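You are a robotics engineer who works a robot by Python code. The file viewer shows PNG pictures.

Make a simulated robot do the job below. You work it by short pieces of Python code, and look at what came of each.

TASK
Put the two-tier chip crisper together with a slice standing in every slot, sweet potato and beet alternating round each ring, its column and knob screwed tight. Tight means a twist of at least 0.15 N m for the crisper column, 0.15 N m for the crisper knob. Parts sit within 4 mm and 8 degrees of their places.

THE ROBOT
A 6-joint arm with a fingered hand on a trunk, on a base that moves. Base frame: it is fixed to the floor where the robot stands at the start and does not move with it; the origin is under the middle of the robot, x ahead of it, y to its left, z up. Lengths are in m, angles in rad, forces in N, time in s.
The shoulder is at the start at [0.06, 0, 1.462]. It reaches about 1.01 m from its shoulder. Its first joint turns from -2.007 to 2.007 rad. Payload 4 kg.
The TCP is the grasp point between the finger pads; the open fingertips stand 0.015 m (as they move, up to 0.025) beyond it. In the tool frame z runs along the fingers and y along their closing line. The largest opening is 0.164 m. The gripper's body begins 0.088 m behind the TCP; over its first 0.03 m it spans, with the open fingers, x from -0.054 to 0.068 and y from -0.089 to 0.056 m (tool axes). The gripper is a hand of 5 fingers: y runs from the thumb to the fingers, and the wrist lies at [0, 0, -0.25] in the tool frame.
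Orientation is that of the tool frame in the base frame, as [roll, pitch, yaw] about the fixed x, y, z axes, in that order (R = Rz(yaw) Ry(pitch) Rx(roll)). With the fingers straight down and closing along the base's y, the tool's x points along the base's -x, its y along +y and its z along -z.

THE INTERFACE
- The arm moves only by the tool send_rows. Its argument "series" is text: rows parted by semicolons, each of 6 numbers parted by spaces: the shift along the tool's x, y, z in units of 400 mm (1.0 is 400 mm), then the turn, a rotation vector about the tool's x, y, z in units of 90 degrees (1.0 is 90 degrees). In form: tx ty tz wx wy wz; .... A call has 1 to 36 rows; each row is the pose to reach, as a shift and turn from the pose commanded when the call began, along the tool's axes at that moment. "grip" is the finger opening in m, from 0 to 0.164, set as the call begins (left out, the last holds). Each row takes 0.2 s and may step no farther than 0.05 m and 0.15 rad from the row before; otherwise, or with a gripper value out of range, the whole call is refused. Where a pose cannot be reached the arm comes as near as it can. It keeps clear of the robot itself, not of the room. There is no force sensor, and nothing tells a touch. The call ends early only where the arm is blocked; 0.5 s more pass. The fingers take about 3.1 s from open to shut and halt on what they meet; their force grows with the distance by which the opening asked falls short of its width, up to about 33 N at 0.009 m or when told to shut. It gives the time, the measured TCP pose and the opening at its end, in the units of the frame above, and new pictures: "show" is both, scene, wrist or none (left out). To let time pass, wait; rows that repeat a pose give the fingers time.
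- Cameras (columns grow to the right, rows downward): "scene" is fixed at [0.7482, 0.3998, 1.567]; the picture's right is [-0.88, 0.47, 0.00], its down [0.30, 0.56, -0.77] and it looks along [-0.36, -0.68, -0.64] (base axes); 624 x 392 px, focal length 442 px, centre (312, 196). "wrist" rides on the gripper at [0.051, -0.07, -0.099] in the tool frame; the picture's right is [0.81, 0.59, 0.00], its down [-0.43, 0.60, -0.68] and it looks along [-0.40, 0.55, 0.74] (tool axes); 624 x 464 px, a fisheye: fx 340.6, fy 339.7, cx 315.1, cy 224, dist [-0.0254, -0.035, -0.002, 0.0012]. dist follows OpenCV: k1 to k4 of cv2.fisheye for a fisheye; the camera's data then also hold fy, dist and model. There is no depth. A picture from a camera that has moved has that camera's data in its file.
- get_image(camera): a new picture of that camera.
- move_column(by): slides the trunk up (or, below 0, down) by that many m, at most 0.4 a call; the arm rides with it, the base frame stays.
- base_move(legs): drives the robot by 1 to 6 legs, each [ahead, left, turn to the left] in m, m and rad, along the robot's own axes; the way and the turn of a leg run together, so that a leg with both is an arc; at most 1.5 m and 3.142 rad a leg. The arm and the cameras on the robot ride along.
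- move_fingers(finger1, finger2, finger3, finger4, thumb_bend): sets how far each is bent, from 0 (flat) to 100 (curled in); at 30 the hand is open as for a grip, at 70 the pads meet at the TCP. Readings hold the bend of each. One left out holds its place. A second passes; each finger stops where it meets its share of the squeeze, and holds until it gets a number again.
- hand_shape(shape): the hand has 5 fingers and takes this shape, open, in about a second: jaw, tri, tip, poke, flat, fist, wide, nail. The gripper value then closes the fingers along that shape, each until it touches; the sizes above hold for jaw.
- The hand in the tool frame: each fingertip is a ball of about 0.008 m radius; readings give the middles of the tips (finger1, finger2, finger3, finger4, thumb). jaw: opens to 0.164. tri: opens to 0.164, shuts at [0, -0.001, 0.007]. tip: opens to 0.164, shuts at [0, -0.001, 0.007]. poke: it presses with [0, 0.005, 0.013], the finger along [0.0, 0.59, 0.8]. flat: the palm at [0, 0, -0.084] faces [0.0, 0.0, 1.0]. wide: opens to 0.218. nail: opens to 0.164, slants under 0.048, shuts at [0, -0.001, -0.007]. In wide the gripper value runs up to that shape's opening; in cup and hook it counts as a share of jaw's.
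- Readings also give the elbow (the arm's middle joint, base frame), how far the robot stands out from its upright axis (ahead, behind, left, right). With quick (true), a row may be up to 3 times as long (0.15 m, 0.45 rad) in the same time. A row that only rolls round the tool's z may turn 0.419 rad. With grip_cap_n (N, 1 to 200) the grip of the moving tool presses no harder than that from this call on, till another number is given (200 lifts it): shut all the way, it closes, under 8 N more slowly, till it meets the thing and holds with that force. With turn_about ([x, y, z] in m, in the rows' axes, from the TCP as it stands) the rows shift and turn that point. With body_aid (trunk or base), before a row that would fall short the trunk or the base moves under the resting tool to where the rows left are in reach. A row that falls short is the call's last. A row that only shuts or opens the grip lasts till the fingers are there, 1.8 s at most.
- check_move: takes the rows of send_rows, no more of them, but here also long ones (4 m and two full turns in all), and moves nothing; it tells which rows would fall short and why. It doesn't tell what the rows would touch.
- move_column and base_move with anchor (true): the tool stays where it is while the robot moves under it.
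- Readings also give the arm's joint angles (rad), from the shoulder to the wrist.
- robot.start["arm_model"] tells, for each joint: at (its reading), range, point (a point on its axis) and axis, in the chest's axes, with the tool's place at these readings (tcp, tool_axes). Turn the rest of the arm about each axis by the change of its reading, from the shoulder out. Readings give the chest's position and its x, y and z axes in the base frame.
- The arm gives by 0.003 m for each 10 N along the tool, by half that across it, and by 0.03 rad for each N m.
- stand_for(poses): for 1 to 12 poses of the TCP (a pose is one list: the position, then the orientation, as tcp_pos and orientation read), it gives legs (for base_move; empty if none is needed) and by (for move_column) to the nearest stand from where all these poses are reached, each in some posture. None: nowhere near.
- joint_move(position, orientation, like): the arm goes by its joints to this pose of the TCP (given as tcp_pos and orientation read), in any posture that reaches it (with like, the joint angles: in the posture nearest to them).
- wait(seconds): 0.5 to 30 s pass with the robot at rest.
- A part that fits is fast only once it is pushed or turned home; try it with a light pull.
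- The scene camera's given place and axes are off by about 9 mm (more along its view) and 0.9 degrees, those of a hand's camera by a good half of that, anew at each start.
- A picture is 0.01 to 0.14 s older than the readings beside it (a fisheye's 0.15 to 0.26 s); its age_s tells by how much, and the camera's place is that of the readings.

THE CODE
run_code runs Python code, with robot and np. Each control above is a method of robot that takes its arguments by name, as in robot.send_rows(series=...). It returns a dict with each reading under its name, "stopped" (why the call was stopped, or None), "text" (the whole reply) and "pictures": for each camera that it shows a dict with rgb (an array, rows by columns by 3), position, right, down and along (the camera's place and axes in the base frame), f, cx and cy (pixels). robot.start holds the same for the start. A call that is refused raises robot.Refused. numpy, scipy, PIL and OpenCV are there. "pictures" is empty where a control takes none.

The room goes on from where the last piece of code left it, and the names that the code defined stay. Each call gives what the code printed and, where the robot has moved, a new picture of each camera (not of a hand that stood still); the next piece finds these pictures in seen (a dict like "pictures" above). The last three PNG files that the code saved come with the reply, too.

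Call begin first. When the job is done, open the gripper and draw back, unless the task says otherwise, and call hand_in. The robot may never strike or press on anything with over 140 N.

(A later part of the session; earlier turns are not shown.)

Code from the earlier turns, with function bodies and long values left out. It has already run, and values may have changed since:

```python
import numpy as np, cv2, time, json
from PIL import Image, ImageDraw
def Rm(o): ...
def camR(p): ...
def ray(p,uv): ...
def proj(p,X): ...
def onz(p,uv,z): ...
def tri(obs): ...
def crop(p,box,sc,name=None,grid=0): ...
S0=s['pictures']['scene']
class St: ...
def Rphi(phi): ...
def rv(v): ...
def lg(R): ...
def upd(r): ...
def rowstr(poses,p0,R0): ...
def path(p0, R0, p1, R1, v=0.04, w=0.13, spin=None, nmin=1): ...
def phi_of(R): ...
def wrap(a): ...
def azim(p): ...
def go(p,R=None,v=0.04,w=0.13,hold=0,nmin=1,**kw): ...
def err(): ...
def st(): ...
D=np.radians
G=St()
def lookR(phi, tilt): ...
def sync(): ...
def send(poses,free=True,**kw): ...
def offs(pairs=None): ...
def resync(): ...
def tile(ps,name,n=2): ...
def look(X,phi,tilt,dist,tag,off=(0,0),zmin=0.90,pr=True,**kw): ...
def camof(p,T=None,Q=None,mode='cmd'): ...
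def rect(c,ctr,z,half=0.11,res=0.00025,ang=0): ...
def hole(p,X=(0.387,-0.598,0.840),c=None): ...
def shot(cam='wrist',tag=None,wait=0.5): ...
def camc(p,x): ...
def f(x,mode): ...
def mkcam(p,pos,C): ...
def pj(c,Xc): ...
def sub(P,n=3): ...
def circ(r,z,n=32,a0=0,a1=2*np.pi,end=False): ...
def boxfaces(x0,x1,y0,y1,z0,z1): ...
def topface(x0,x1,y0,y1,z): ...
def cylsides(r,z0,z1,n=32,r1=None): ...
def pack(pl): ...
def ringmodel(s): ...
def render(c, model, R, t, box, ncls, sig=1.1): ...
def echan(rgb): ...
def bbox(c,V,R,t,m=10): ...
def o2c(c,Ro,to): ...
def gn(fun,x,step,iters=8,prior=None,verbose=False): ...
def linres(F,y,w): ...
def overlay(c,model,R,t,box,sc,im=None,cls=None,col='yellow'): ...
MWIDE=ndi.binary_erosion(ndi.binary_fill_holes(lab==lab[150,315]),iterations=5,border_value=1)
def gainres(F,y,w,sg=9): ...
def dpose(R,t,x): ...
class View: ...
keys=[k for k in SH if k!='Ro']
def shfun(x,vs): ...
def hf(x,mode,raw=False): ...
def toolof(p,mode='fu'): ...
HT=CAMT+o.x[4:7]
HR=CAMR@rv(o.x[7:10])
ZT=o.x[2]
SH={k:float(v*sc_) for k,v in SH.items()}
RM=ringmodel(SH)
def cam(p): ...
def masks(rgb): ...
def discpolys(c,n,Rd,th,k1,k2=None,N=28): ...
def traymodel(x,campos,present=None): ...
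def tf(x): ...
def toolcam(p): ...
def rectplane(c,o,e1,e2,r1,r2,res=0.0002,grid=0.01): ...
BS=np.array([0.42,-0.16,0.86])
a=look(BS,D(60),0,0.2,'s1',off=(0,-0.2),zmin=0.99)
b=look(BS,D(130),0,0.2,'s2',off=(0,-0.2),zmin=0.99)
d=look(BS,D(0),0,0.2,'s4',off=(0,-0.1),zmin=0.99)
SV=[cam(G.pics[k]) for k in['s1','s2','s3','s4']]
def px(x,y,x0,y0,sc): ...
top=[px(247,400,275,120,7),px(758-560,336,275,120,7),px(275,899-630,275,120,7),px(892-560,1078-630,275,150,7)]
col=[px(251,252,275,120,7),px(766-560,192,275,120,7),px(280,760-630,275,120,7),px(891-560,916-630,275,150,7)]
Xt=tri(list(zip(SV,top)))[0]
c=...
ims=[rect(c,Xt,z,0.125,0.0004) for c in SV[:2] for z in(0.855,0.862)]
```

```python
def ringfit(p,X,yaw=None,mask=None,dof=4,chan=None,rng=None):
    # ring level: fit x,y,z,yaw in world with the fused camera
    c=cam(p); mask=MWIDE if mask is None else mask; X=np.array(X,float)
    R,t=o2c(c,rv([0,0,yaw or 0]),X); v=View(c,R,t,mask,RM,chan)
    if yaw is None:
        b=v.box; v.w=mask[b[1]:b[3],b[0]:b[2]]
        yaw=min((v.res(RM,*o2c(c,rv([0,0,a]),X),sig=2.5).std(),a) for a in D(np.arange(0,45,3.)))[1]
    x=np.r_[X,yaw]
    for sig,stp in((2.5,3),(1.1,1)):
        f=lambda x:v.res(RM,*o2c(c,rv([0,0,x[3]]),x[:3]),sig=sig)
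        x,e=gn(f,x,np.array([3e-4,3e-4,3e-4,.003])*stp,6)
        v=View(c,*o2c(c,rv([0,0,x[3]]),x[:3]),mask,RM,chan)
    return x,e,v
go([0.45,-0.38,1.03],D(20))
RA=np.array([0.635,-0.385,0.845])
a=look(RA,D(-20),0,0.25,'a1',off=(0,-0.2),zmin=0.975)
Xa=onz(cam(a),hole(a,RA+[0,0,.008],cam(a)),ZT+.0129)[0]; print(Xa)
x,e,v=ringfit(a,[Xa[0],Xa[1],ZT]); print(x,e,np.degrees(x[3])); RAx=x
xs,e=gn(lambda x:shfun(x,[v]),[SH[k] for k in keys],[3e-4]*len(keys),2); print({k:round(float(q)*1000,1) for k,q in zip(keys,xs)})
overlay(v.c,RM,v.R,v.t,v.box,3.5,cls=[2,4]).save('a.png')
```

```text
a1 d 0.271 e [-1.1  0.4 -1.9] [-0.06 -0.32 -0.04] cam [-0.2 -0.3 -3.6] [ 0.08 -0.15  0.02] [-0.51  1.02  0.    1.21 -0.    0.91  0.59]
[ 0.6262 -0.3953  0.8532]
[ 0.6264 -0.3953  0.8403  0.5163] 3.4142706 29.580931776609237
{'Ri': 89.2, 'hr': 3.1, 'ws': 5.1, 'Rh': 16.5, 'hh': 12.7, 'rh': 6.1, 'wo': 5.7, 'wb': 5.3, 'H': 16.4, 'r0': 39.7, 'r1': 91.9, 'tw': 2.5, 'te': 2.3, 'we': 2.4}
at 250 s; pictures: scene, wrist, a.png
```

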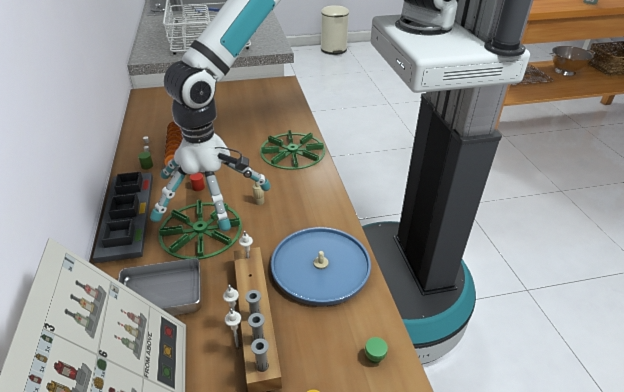

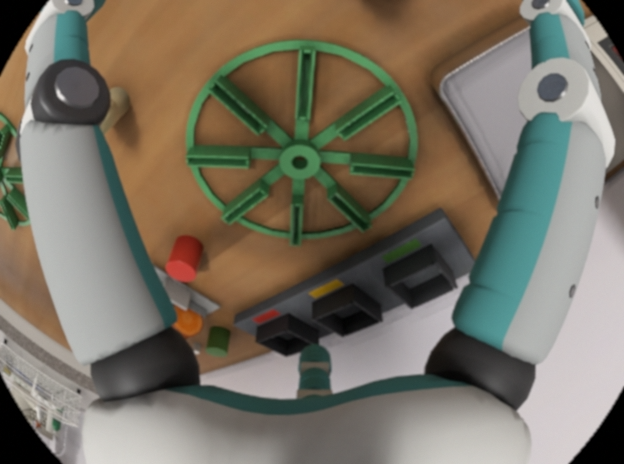

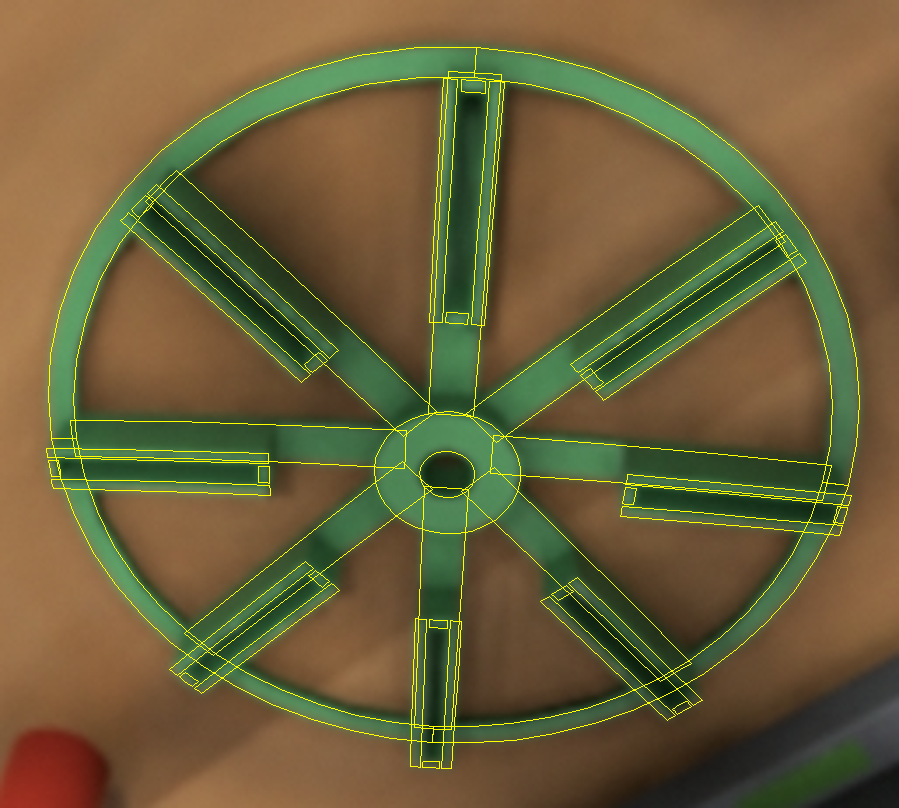

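```python
def truepose(p,RX,mask=None):
    c=cam(p); R,t=o2c(c,rv([0,0,RX[3]]),RX[:3]); v=View(c,R,t,MWIDE if mask is None else mask,RM); v.fit(RM,5)
    C=rv([0,0,RX[3]])@v.R.T; pos=RX[:3]-C@v.t; Rt=C@HR.T; return pos-Rt@HT,Rt
P0=np.array([0.622,-0.40,0.965]); go(P0,D(-20))
seq=[(0,0,0),(0,0,-20),(0,0,-40),(0,0,-45),(.7,0,-45),(1.4,0,-45),(2.1,0,-45),(1.4,0,-45),(.7,0,-45),(0,0,-45),(0,.7,-45),(0,1.4,-45),(0,2.1,-45),(0,1.4,-45),(0,.7,-45),(0,0,-45),(0,0,-55),(0,0,-45),(0,0,-20)]
ps=[]
for d_ in seq:
    go(P0+np.array(d_)/1000,v=0.01); ps.append(shot())
for d_,p in zip(seq,ps):
    P,R=truepose(p,RAx); f_=lambda a:((a-p['cp'])*1000).round(1)
    print(d_,'true-cmd',f_(P),np.degrees(lg(R@p['cR'].T)).round(2),'rd',f_(toolof(p,'rd')[0]),'cam',f_(toolof(p,'cam')[0]))
```

```text
(0, 0, 0) true-cmd [-0.5 -0.5 -4.6] [ 0.05 -0.09  0.02] rd [-1.6  0.3 -4.3] cam [ 0.7  0.6 -4.5]
(0, 0, -20) true-cmd [ 1.3  0.1 -1.4] [ 0.08 -0.06  0.03] rd [ 0.2  2.  -1. ] cam [ 2.   1.3 -1.4]
(0, 0, -40) true-cmd [ 0.5 -0.3 -0.2] [ 0.08 -0.08  0.03] rd [0.3 0.9 0.6] cam [-0.2  0.8 -1. ]
(0, 0, -45) true-cmd [ 0.4  0.1 -0.7] [ 0.09 -0.08  0.04] rd [ 0.   0.2 -0.9] cam [ 0.5 -0.1 -1.2]
(0.7, 0, -45) true-cmd [ 0.6 -0.2 -0. ] [ 0.09 -0.1   0.03] rd [-0.3  0.4  0.1] cam [ 1.4  0.  -0.3]
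(1.4, 0, -45) true-cmd [ 0.7 -0.4 -0.3] [ 0.09 -0.12  0.05] rd [ 0.8 -0.1  0. ] cam [ 1.   0.4 -0.5]
(2.1, 0, -45) true-cmd [ 0.  -0.4 -0.3] [ 0.09 -0.1   0.03] rd [ 0.1 -0.1  0.1] cam [ 0.3  0.4 -0.5]
(1.4, 0, -45) true-cmd [ 0.7 -0.4 -0.3] [ 0.1  -0.11  0.03] rd [ 0.8 -0.1  0.1] cam [ 1.   0.4 -0.5]
(0.7, 0, -45) true-cmd [ 1.4 -0.4 -0.3] [ 0.1  -0.1   0.03] rd [ 1.5 -0.1  0.1] cam [ 1.7  0.4 -0.5]
(0, 0, -45) true-cmd [ 2.  -0.   0.3] [ 0.1  -0.1   0.04] rd [1.  1.1 0.8] cam [2.1 0.6 0.1]
(0, 0.7, -45) true-cmd [ 2.1 -0.5  0.1] [ 0.11 -0.09  0.03] rd [1.  0.4 0.8] cam [ 2.1 -0.1  0.1]
(0, 1.4, -45) true-cmd [1.6 0.3 0.8] [ 0.12 -0.1   0.03] rd [ 1.7 -0.1  0.5] cam [1.3 1.2 0.7]
(0, 2.1, -45) true-cmd [0.7 0.5 0.4] [ 0.11 -0.07  0.04] rd [0.4 0.4 0.2] cam [ 1.6  2.  -0.2]
(0, 1.4, -45) true-cmd [1.1 0.2 0. ] [ 0.08 -0.08  0.03] rd [ 1.5  0.9 -0.3] cam [ 0.5  1.7 -0. ]
(0, 0.7, -45) true-cmd [ 1.5 -0.   0.4] [ 0.1  -0.08  0.03] rd [1.9 0.1 0.9] cam [ 1.4 -0.4 -0.7]
(0, 0, -45) true-cmd [0.9 0.  0. ] [ 0.08 -0.05  0.03] rd [1.  0.5 0.3] cam [ 1.9  0.  -0.2]
(0, 0, -55) true-cmd [ 1.5 -0.1 -0.2] [ 0.08 -0.06  0.03] rd [ 1.9 -0.7  0.1] cam [ 0.6 -0.1 -0.5]
(0, 0, -45) true-cmd [ 1.2  0.2 -0. ] [ 0.09 -0.07  0.03] rd [1.7 0.1 0.4] cam [ 0.9 -0.2 -1. ]
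(0, 0, -20) true-cmd [ 0.3 -1.6  0.5] [ 0.08 -0.04  0.03] rd [ 0.1 -0.6  1.3] cam [-0.  -1.5  0.1]
at 271 s; pictures: scene, wrist
```

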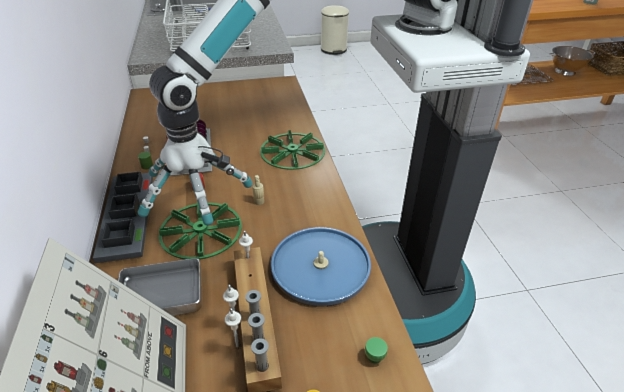

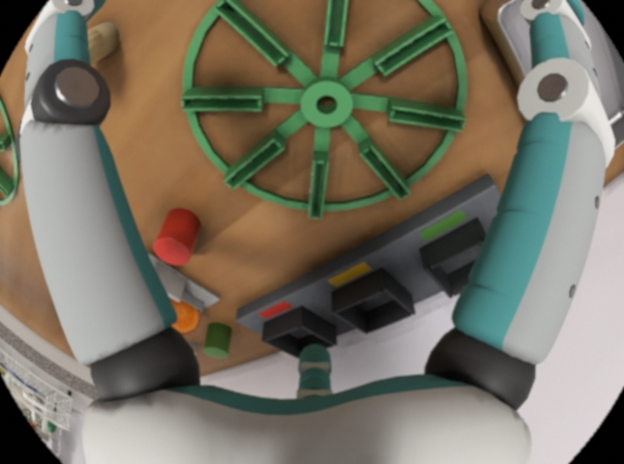

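```python
lib6=r'''
def fingerchain(t):
    r=np.hypot(t[0],t[1]); e=np.array([t[0],t[1],0])/r; z=t[2]
    B=np.array([.045,-.092]); T=np.array([r,z]); L1,L2,L3=.0555,.034,.020
    if r>0.085: P=B+(T-B)*.507; Dp=B+(T-B)*.817
    else:
        b=np.interp(r,[.01,.03,.06,.09],D([27,20,5,-24])); Dp=T+L3*np.array([np.sin(b),-np.cos(b)])
        v=Dp-B; d=min(np.linalg.norm(v),L1+L2-1e-5); u=v/np.linalg.norm(v); a=(L1**2-L2**2+d*d)/(2*d); h=np.sqrt(max(L1**2-a*a,0))
        P=B+a*u+h*np.array([u[1],-u[0]])
    return [e*q[0]+np.array([0,0,q[1]]) for q in(B,P,Dp,T)]
_yy,_xx=np.mgrid[:464,:624]
def handmask(p,grow=0.002):
    c=mkcam(p,HT,HR)
    if not hasattr(G,'rays'): G.rays=ray(c,np.stack([_xx.ravel(),_yy.ravel()],1))
    m=np.ones(464*624,bool)
    for t in p['tips']:
        ch=fingerchain(t)
        for (a,b),rad in zip(zip(ch[:-1],ch[1:]),(.0115,.0095,.0085)):
            for s_ in np.linspace(0,1,9):
                v=a+(b-a)*s_-HT; d=np.linalg.norm(v); m&=G.rays@(v/d)<np.sqrt(1-((rad+grow)/d)**2)
    m=m.reshape(464,624); m[365:]=False; m[np.hypot(_xx-315,_yy-224)>325]=False
    return m
def grip(g,n=2,wait=0.5,**kw):
    send([(G.cp,G.cR)]*n,grip=g,**kw)
    if wait: upd(robot.wait(seconds=wait))
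def tips(): 
    t=np.array(G.r['fingertips'])*1000; print('gap',G.r['finger_gap'],'tips',t.round(1).tolist())
'''
open('lib6.py','w').write(lib6); exec(lib6)
go([0.6264,-0.3953,0.95],D(52.1))
upd(robot.hand_shape(shape='tri')); grip(0.041); tips()
go([0.6264,-0.3953,0.90],v=0.015); go([0.6264,-0.3953,0.880],v=0.005)
p=shot(); m=handmask(p); x,e,v=ringfit(p,RAx[:3],RAx[3],m); print(x,e,cam(p)['P'],G.cp)
im=Image.fromarray((p['rgb']*(0.6+0.4*m[...,None])).astype(np.uint8)).resize((1248,928)); overlay(v.c,RM,v.R,v.t,(0,0,624,464),2,im,cls=[2,4]).save('a.png')
```

```text
gap 0.0398 tips [[107.6, -34.7, -5.9], [15.7, 23.7, 7.3], [-16.8, 23.0, 6.9], [-110.5, -35.6, -8.7], [0.5, -28.0, 6.7]]
[ 0.6267 -0.3952  0.8398  0.5164] 3.986157 [ 0.6282 -0.3942  0.88  ] [ 0.6264 -0.3953  0.88  ]
at 281 s; pictures: scene, wrist, a.png
```

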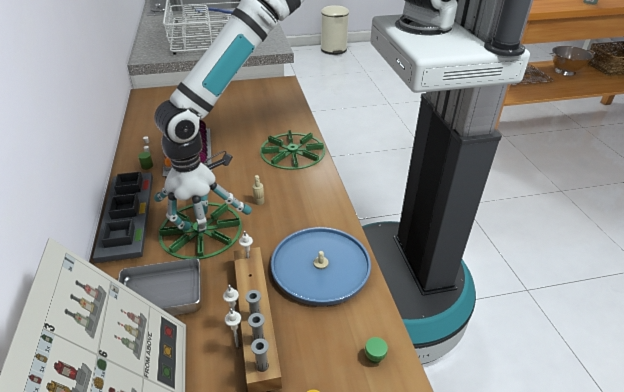

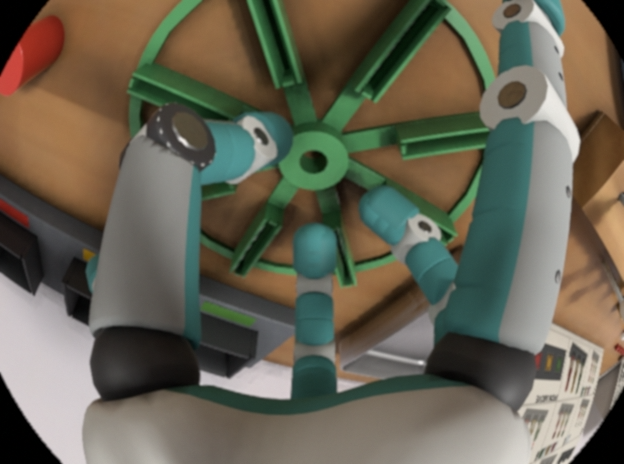

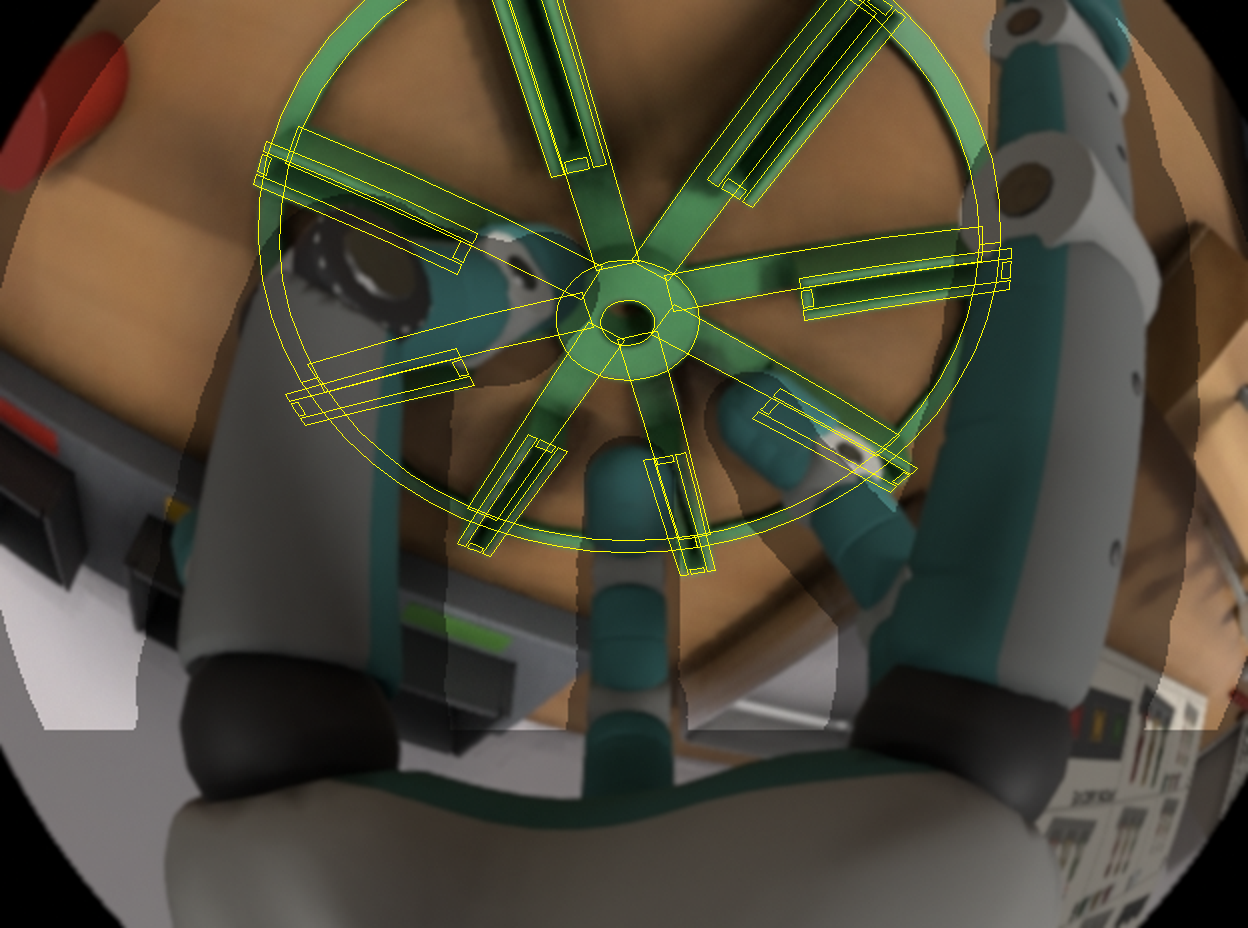

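```python
lib6=lib6.replace("b=np.interp(r,[.01,.03,.06,.09],D([27,20,5,-24]))","b=np.interp(r,[.01,.03,.06,.09],D([25,10,-5,-24]))").replace("m=m.reshape(464,624);","m=m.reshape(464,624); a=p['rgb'].astype(float); teal=(a[...,2]>a[...,0]*1.35+4)&(np.abs(a[...,2]-a[...,1])<0.13*a[...,1])&(a[...,1]>35); m&=~ndi.binary_dilation(ndi.binary_opening(teal,iterations=3),iterations=4);")
open('lib6.py','w').write(lib6); exec(lib6)
dx=x[:3]-cam(p)['P']; 
go([G.cp[0]+dx[0],G.cp[1]+dx[1],0.866],v=0.004)
p=shot(); x,e,v=ringfit(p,RAx[:3],RAx[3],handmask(p)); dx=x[:3]-cam(p)['P']; print(x,e,dx*1000); tips()
go([G.cp[0]+dx[0]*.7,G.cp[1]+dx[1]*.7,G.cp[2]+dx[2]+0.0182],v=0.003)
p=shot(); x,e,v=ringfit(p,RAx[:3],RAx[3],handmask(p)); dx=x[:3]-cam(p)['P']; print(x,e,dx*1000); tips(); st()
```

```text
[ 0.6264 -0.3946  0.8407  0.5162] 4.3711333 [  0.3835   1.4777 -26.0579]
gap 0.0398 tips [[107.6, -34.7, -5.9], [15.7, 23.7, 7.3], [-16.8, 23.0, 6.9], [-110.5, -35.6, -8.7], [0.5, -28.0, 6.7]]
[ 0.628  -0.3935  0.8405  0.5104] 4.383529 [  0.8967   1.8241 -19.0498]
gap 0.04 tips [[107.6, -34.7, -5.9], [17.7, 22.8, 6.6], [-17.1, 22.7, 6.0], [-110.5, -35.6, -8.7], [0.5, -28.0, 6.7]]
t 284.1 p [ 0.6272 -0.3955  0.8595] phi 51.7 e_mm [ 2.  -0.3  1.4] e_deg [ 0.15 -0.05 -0.35] gap 0.04 q [-0.42  1.29  0.    1.    0.    0.84 -0.76]
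at 284 s; pictures: scene, wrist
```

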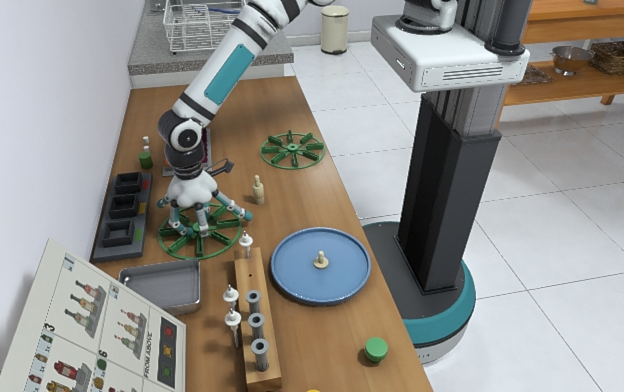

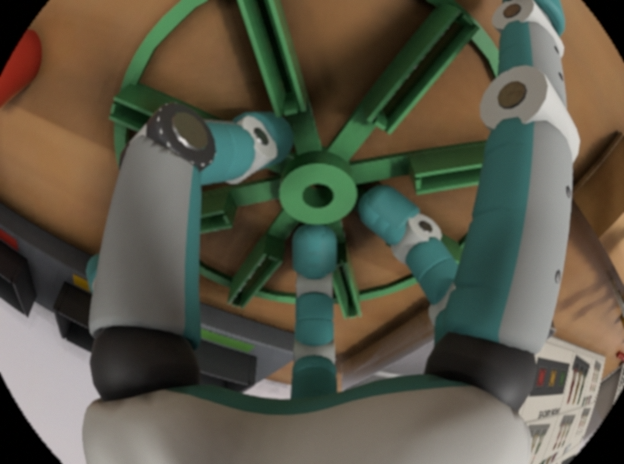

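```python
go(G.cp+[0.0003,0.0008,-0.0006],v=0.003)
grip(0.0,n=3,grip_cap_n=15); tips(); st()
p=shot(); x,e,v=ringfit(p,x[:3],x[3],handmask(p)); dx=x[:3]-cam(p)['P']; print(x,e,dx*1000)
go(G.cp+[0,0,0.02],v=0.004); 
p=shot(); tips()
def inhand(p,X,yaw):
    c=cam(p); v=View(c,*o2c(c,rv([0,0,yaw]),X),handmask(p),RM)
    x,e=gn(lambda x:v.res(RM,*dpose(v.R,v.t,x),sig=2.5),np.zeros(6),np.array([3e-4,3e-4,5e-4,.005,.005,.004])*3,5); v=View(c,*dpose(v.R,v.t,x),handmask(p),RM); x,e=v.fit(RM)
    return HT+HR@v.t,HR@v.R,e,v
t_,R_,e,v=inhand(p,x[:3]+[0,0,.02],x[3]); c=cam(p); print(t_*1000,np.degrees(lg(c['R']@R_)),e)
overlay(v.c,RM,v.R,v.t,(80,0,560,340),2.5,cls=[2,4]).save('a.png')
```

```text
gap 0.0177 tips [[107.9, -35.1, -6.5], [14.1, 19.8, 6.3], [-14.5, 22.8, 7.0], [-104.9, -34.1, -4.5], [0.1, -14.8, 9.8]]
t 286.6 p [ 0.6263 -0.3929  0.8594] phi 52.3 e_mm [0.8 1.5 1.9] e_deg [ 0.15 -0.05  0.17] gap 0.0177 q [-0.43  1.3   0.    1.    0.    0.84 -0.76]
[ 0.6312 -0.3876  0.8394  0.4967] 4.0945935 [  5.1707   5.8457 -19.8173]
gap 0.0178 tips [[90.8, -30.5, 3.9], [14.1, 19.8, 6.3], [-14.4, 22.3, 6.4], [-98.0, -32.6, 0.8], [0.1, -14.8, 9.8]]
[-0.5215  7.7917 19.539 ] [ 0.9773 -0.1953 28.3093] 4.061279
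at 289 s; pictures: scene, wrist, a.png
```

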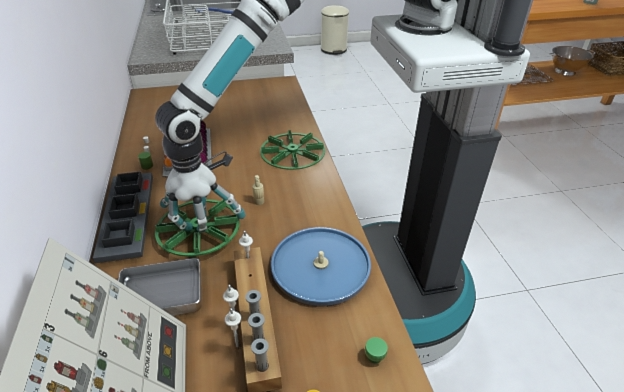

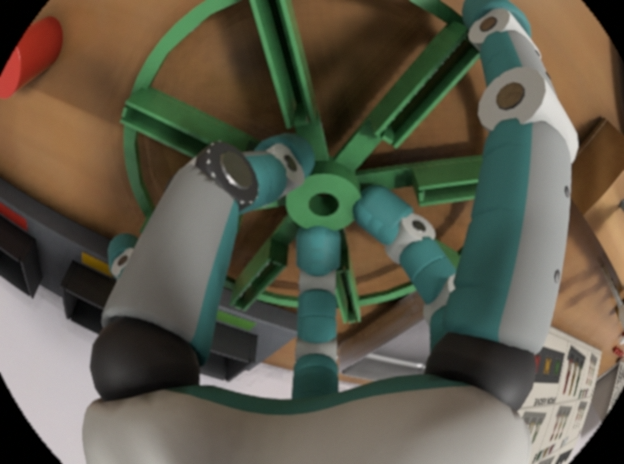

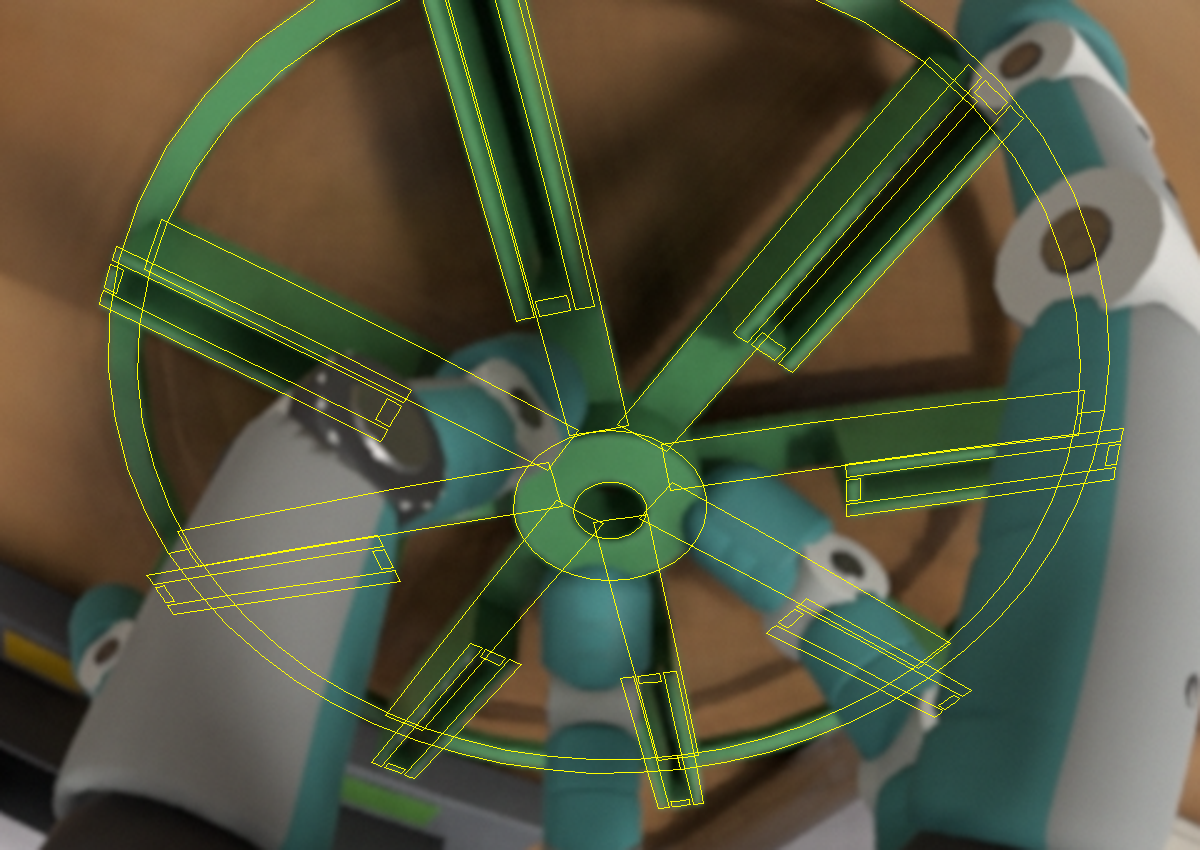

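```python
for i in range(3):
    upd(robot.wait(seconds=1)); print(G.r['bend']); tips()
p=shot(); t_,R_,e,v=inhand(p,cam(p)['P']+cam(p)['R']@t_,x[3]); c=cam(p); print(t_*1000,np.degrees(lg(c['R']@R_)),e)
print(G.r['text'])
```

```text
[25.0, 62.0, 61.0, 18.0, 70.0]
gap 0.0178 tips [[90.8, -30.5, 3.9], [14.1, 19.8, 6.3], [-14.4, 22.3, 6.4], [-98.0, -32.6, 0.8], [0.1, -14.8, 9.8]]
[25.0, 62.0, 61.0, 18.0, 70.0]
gap 0.0178 tips [[90.8, -30.5, 3.9], [14.1, 19.8, 6.3], [-14.4, 22.3, 6.4], [-98.0, -32.6, 0.8], [0.1, -14.8, 9.8]]
[25.0, 62.0, 61.0, 18.0, 70.0]
gap 0.0178 tips [[90.8, -30.5, 3.9], [14.1, 19.8, 6.3], [-14.4, 22.3, 6.4], [-98.0, -32.6, 0.8], [0.1, -14.8, 9.8]]
[-0.52    7.7889 19.5765] [ 1.0101 -0.1438 28.3011] 4.1794257
time_s: 292.9
tcp_pos: [0.6252, -0.3946, 0.8787]
orientation: [3.138, -0.004, 2.483]
finger_gap: 0.0178
shape: tri
bend: [25.0, 62.0, 61.0, 18.0, 70.0]
fingertips: [[0.0908, -0.0305, 0.0039], [0.0141, 0.0198, 0.0063], [-0.0144, 0.0223, 0.0064], [-0.098, -0.0326, 0.0008], [0.0001, -0.0148, 0.0098]]
joint angles: [-0.422, 1.251, 0.0, 1.035, 0.003, 0.852, -0.763]
elbow: [0.2961, -0.4456, 1.3653]
trunk travel left (down, up): [-0.82, 0.17]
robot x, y, heading: [-0.1045, -0.4856, -0.272]
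stands out: [0.773, 0.339, 0.348, 0.308]
chest position: [-0.1017, -0.4822, 1.2917]
chest axes: [[0.9636, -0.2675, -0.0023], [0.2675, 0.9636, -0.002], [0.0027, 0.0013, 1.0]]
at 293 s; pictures: scene, wrist
```

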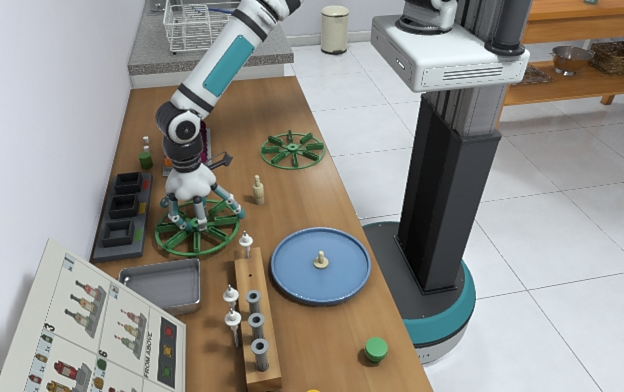

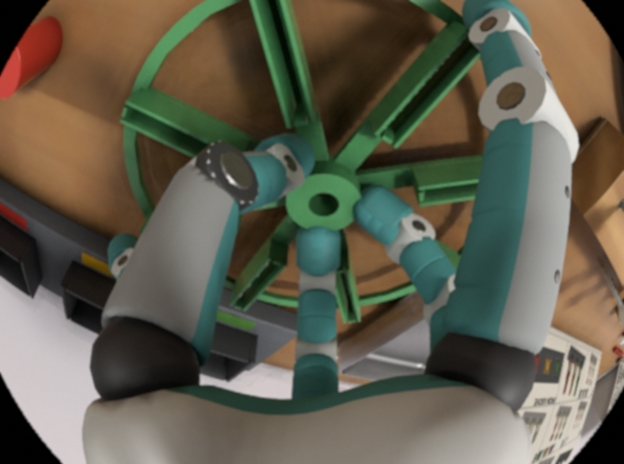

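```python
def toolfor(X,Ro,t_,R_):
    R=Ro@R_.T; return np.array(X)-R@t_,R
ST=np.array([0.4307,-0.1616,0.886])
go([G.cp[0],G.cp[1],1.01],v=0.015)
P,R=toolfor([ST[0],ST[1],0.99],rv([0,0,D(-1.5)]),t_,R_); go(P,R,v=0.02,w=0.06)
P,R=toolfor([ST[0],ST[1],0.92],rv([0,0,D(-1.5)]),t_,R_); go(P,R,v=0.012)
P,R=toolfor([ST[0],ST[1],0.897],rv([0,0,D(-1.5)]),t_,R_); go(P,R,v=0.005)
p=shot(); c=cam(p); t_,R_,e,v=inhand(p,c['P']+c['R']@t_,D(-1.5)); print(t_*1000,np.degrees(lg(c['R']@R_)),e,c['P']+c['R']@t_); tips()
def drawcirc(im,c,box,sc,X,r,col='red',R=np.eye(3)):
    d=ImageDraw.Draw(im); uv=(proj(c,circ(r,0,48)@R.T+X)-np.array(box[:2])+.5)*sc; P=[tuple(x) for x in uv]; d.line(P+P[:1],fill=col)
box=(230,60,410,260); im=crop(p,box,6); drawcirc(im,c,box,6,ST,.0042); drawcirc(im,c,box,6,ST-[0,0,.031],.016); drawcirc(im,c,box,6,ST-[0,0,.031],.0055); im.save('a.png')
```

```text
[-0.6246  7.8016 19.7478] [ 0.6096 -0.2751 -1.4941] 4.1097755 [ 0.4321 -0.1611  0.8963]
gap 0.0176 tips [[90.8, -30.5, 3.9], [14.1, 19.8, 6.3], [-15.1, 22.2, 7.6], [-98.0, -32.6, 0.8], [-0.3, -15.0, 8.8]]
at 302 s; pictures: scene, wrist, a.png
```

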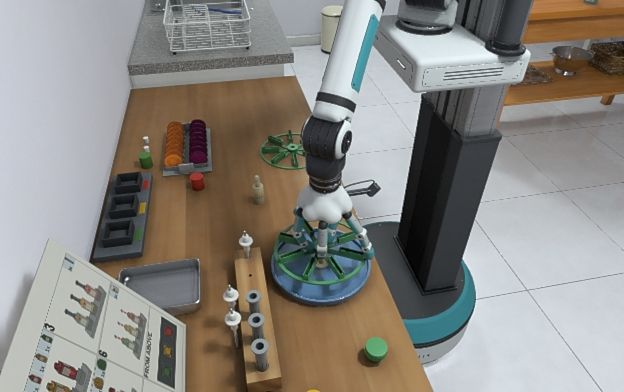

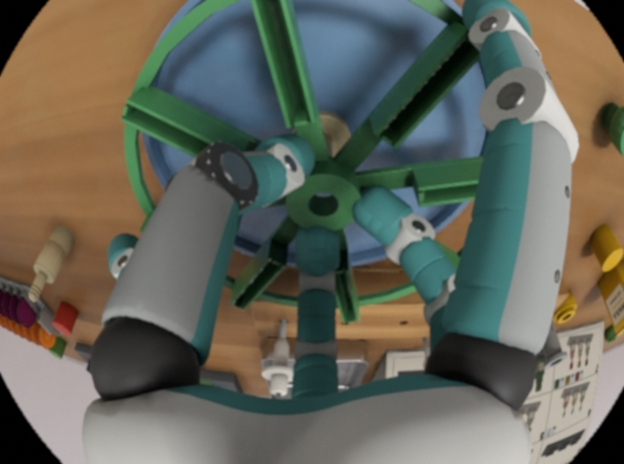

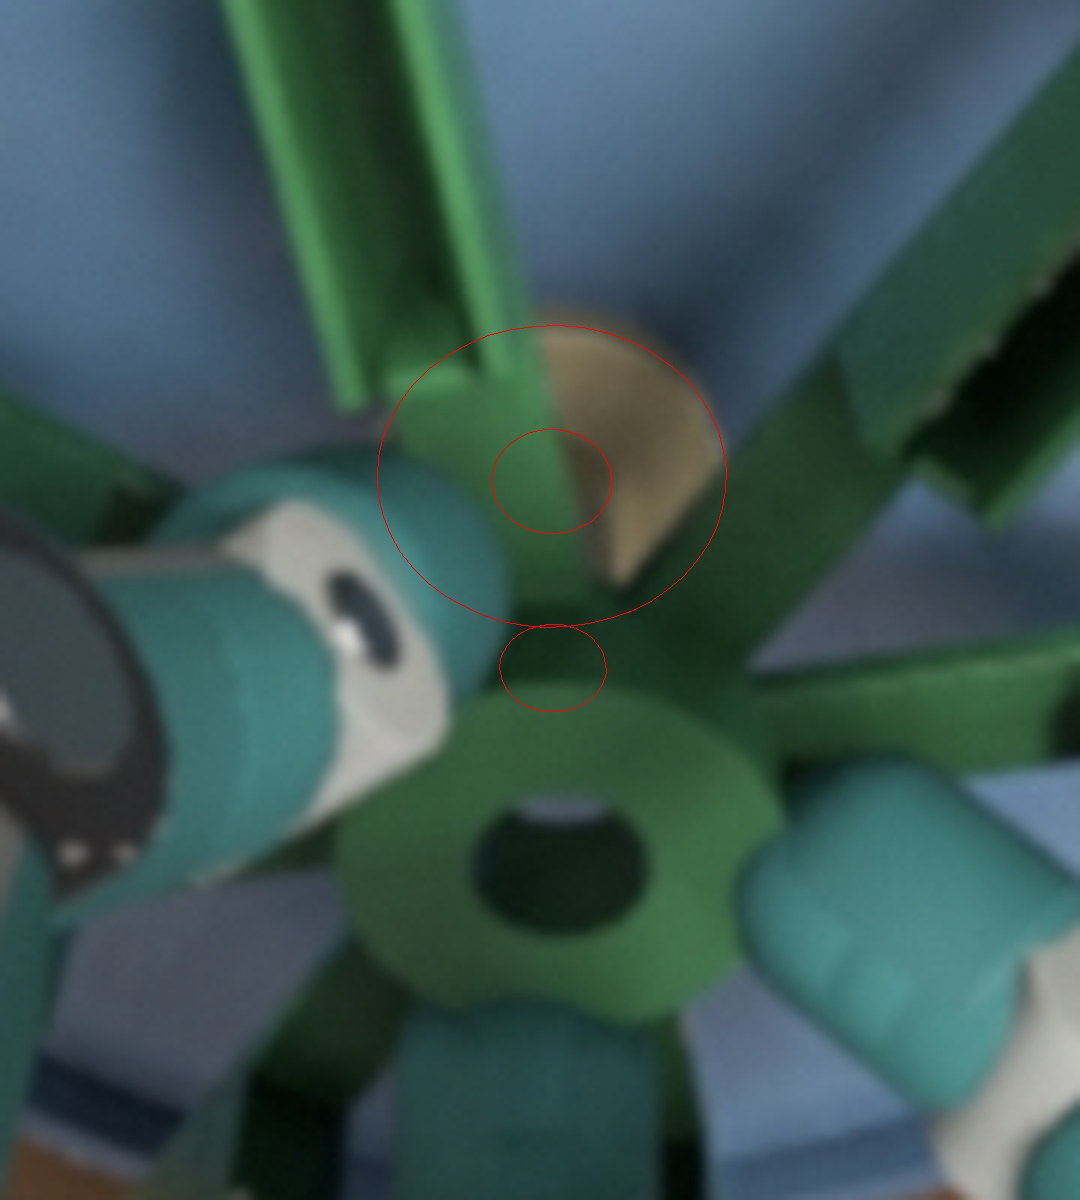

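```python
def ringstep(ztar,gain=0.8,v_=0.003):
    global t_,R_,p,c,v
    X=c['P']+c['R']@t_; d=np.r_[(ST[:2]-X[:2])*gain,ztar-X[2]]
    go(G.cp+d,v=v_); p=shot(); c=cam(p); t_,R_,e,v=inhand(p,c['P']+c['R']@t_,lg(c['R']@R_)[2]); X=c['P']+c['R']@t_
    print('inhand',(t_*1000).round(1),np.degrees(lg(c['R']@R_)).round(2),'e %.1f'%e,'off',((X-ST)*1000).round(1),'arm',err()[0].round(1))
ringstep(0.891); ringstep(0.8875); ringstep(0.882)
box=(230,60,410,260); im=crop(p,box,6); drawcirc(im,c,box,6,ST,.0042); drawcirc(im,c,box,6,ST-[0,0,.031],.016); im.save('a.png')
```

```text
inhand [-0.6  7.8 19.7] [ 0.57 -0.28 -1.53] e 3.9 off [0.3 0.5 5.6] arm [1.5 0.4 0.4]
inhand [-0.6  7.8 19.7] [ 0.57 -0.32 -1.51] e 3.9 off [-1.  -1.1  1.2] arm [ 0.  -0.4  0.4]
inhand [-0.7  7.7 19.7] [ 0.67 -0.3  -1.54] e 4.2 off [ 0.4 -0.1 -2.3] arm [0.1 0.1 2.2]
at 306 s; pictures: scene, wrist, a.png
```

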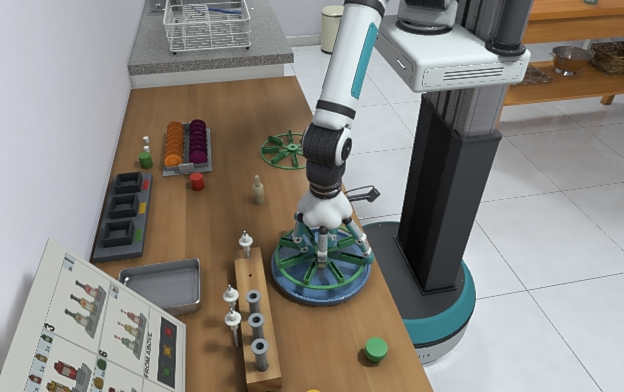

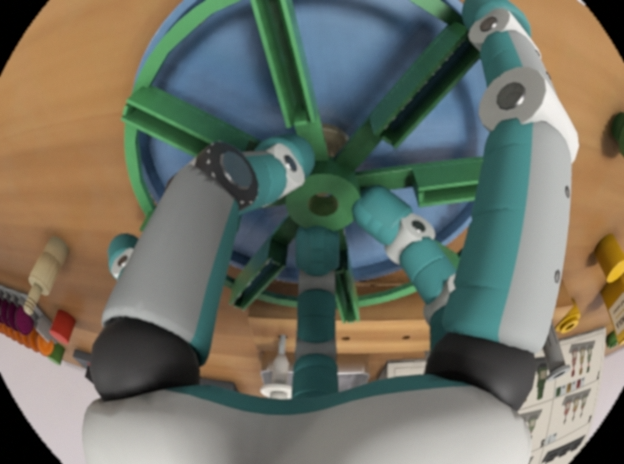

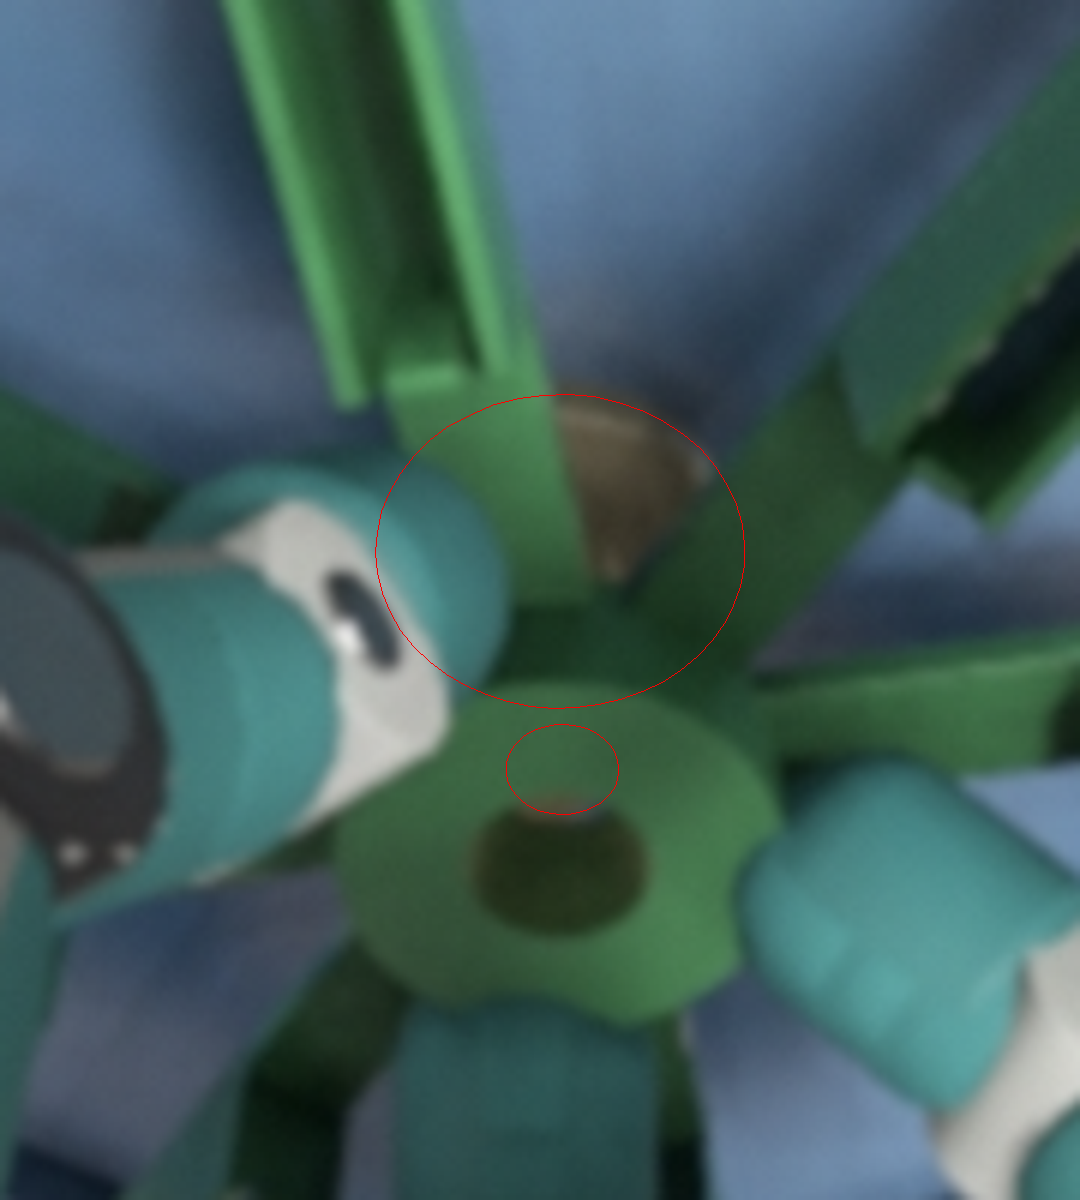

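```python
ringstep(0.878,0.3); ringstep(0.872,0.3); ringstep(0.865,0.3)
box=(230,60,410,260); im=crop(p,box,6); drawcirc(im,c,box,6,ST,.0042); drawcirc(im,c,box,6,ST-[0,0,.031],.016); im.save('a.png')
```

```text
inhand [-0.6  7.8 19.7] [ 0.7  -0.33 -1.55] e 3.6 off [-0.4 -1.  -8.9] arm [ 0.4 -1.1  0.4]
inhand [-0.7  7.8 19.7] [ 0.68 -0.41 -1.6 ] e 3.7 off [  0.5  -1.3 -13.5] arm [ 0.9 -1.5  1.6]
inhand [-0.8  7.8 19.7] [ 0.71 -0.39 -1.7 ] e 3.6 off [ -0.4   0.3 -20.9] arm [-0.4  0.   1.6]
at 310 s; pictures: scene, wrist, a.png
```

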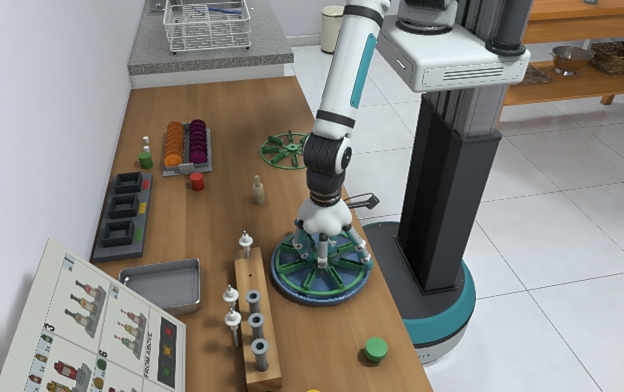

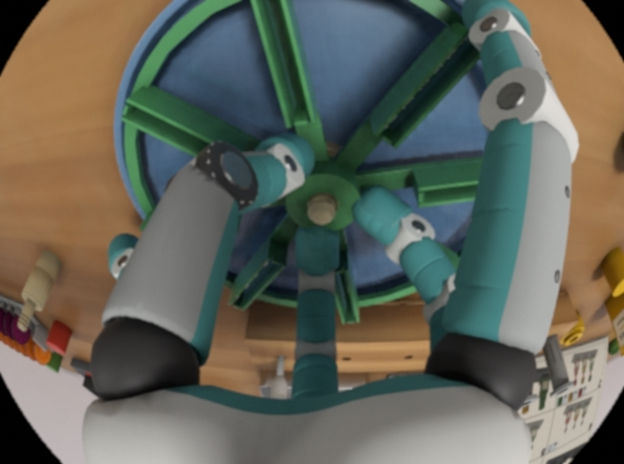

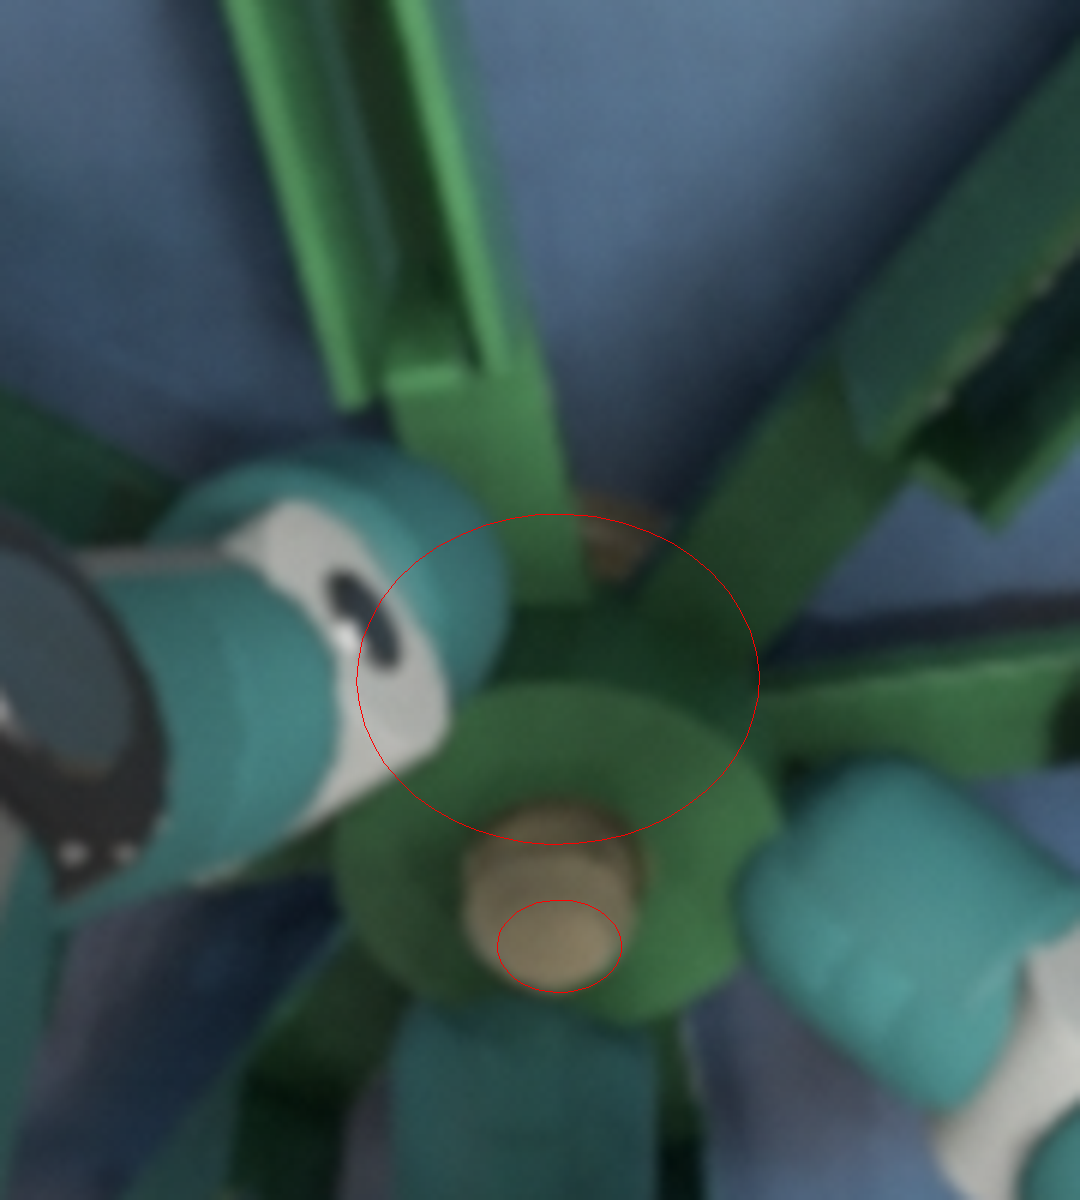

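```python
ringstep(0.858,0.3); ringstep(0.8548,0.3)
grip(0.052,n=3); tips()
go(G.cp+[0,0,0.06],v=0.006)
p=shot(); x,e,v=ringfit(p,[ST[0],ST[1],.855],D(-1.5),handmask(p)); print(x,np.degrees(x[3]),e); R1=x
overlay(v.c,RM,v.R,v.t,(80,0,560,340),2.5,cls=[2,4]).save('a.png')
```

```text
inhand [-0.8  7.7 19.7] [ 0.87 -0.35 -1.65] e 3.8 off [  0.4   0.2 -26.8] arm [ 1.  -0.3  2.7]
inhand [-0.8  7.7 19.6] [ 0.23 -0.53 -1.74] e 3.3 off [  0.2   0.  -27.8] arm [1.  0.1 6.5]
gap 0.0524 tips [[112.9, -37.0, -10.8], [20.1, 28.2, 7.5], [-20.2, 27.8, 6.0], [-109.0, -35.1, -6.8], [0.2, -33.6, 6.1]]
[ 0.4304 -0.1616  0.8584 -0.0047] -0.26935307998539004 3.253448
at 318 s; pictures: scene, wrist, a.png
```

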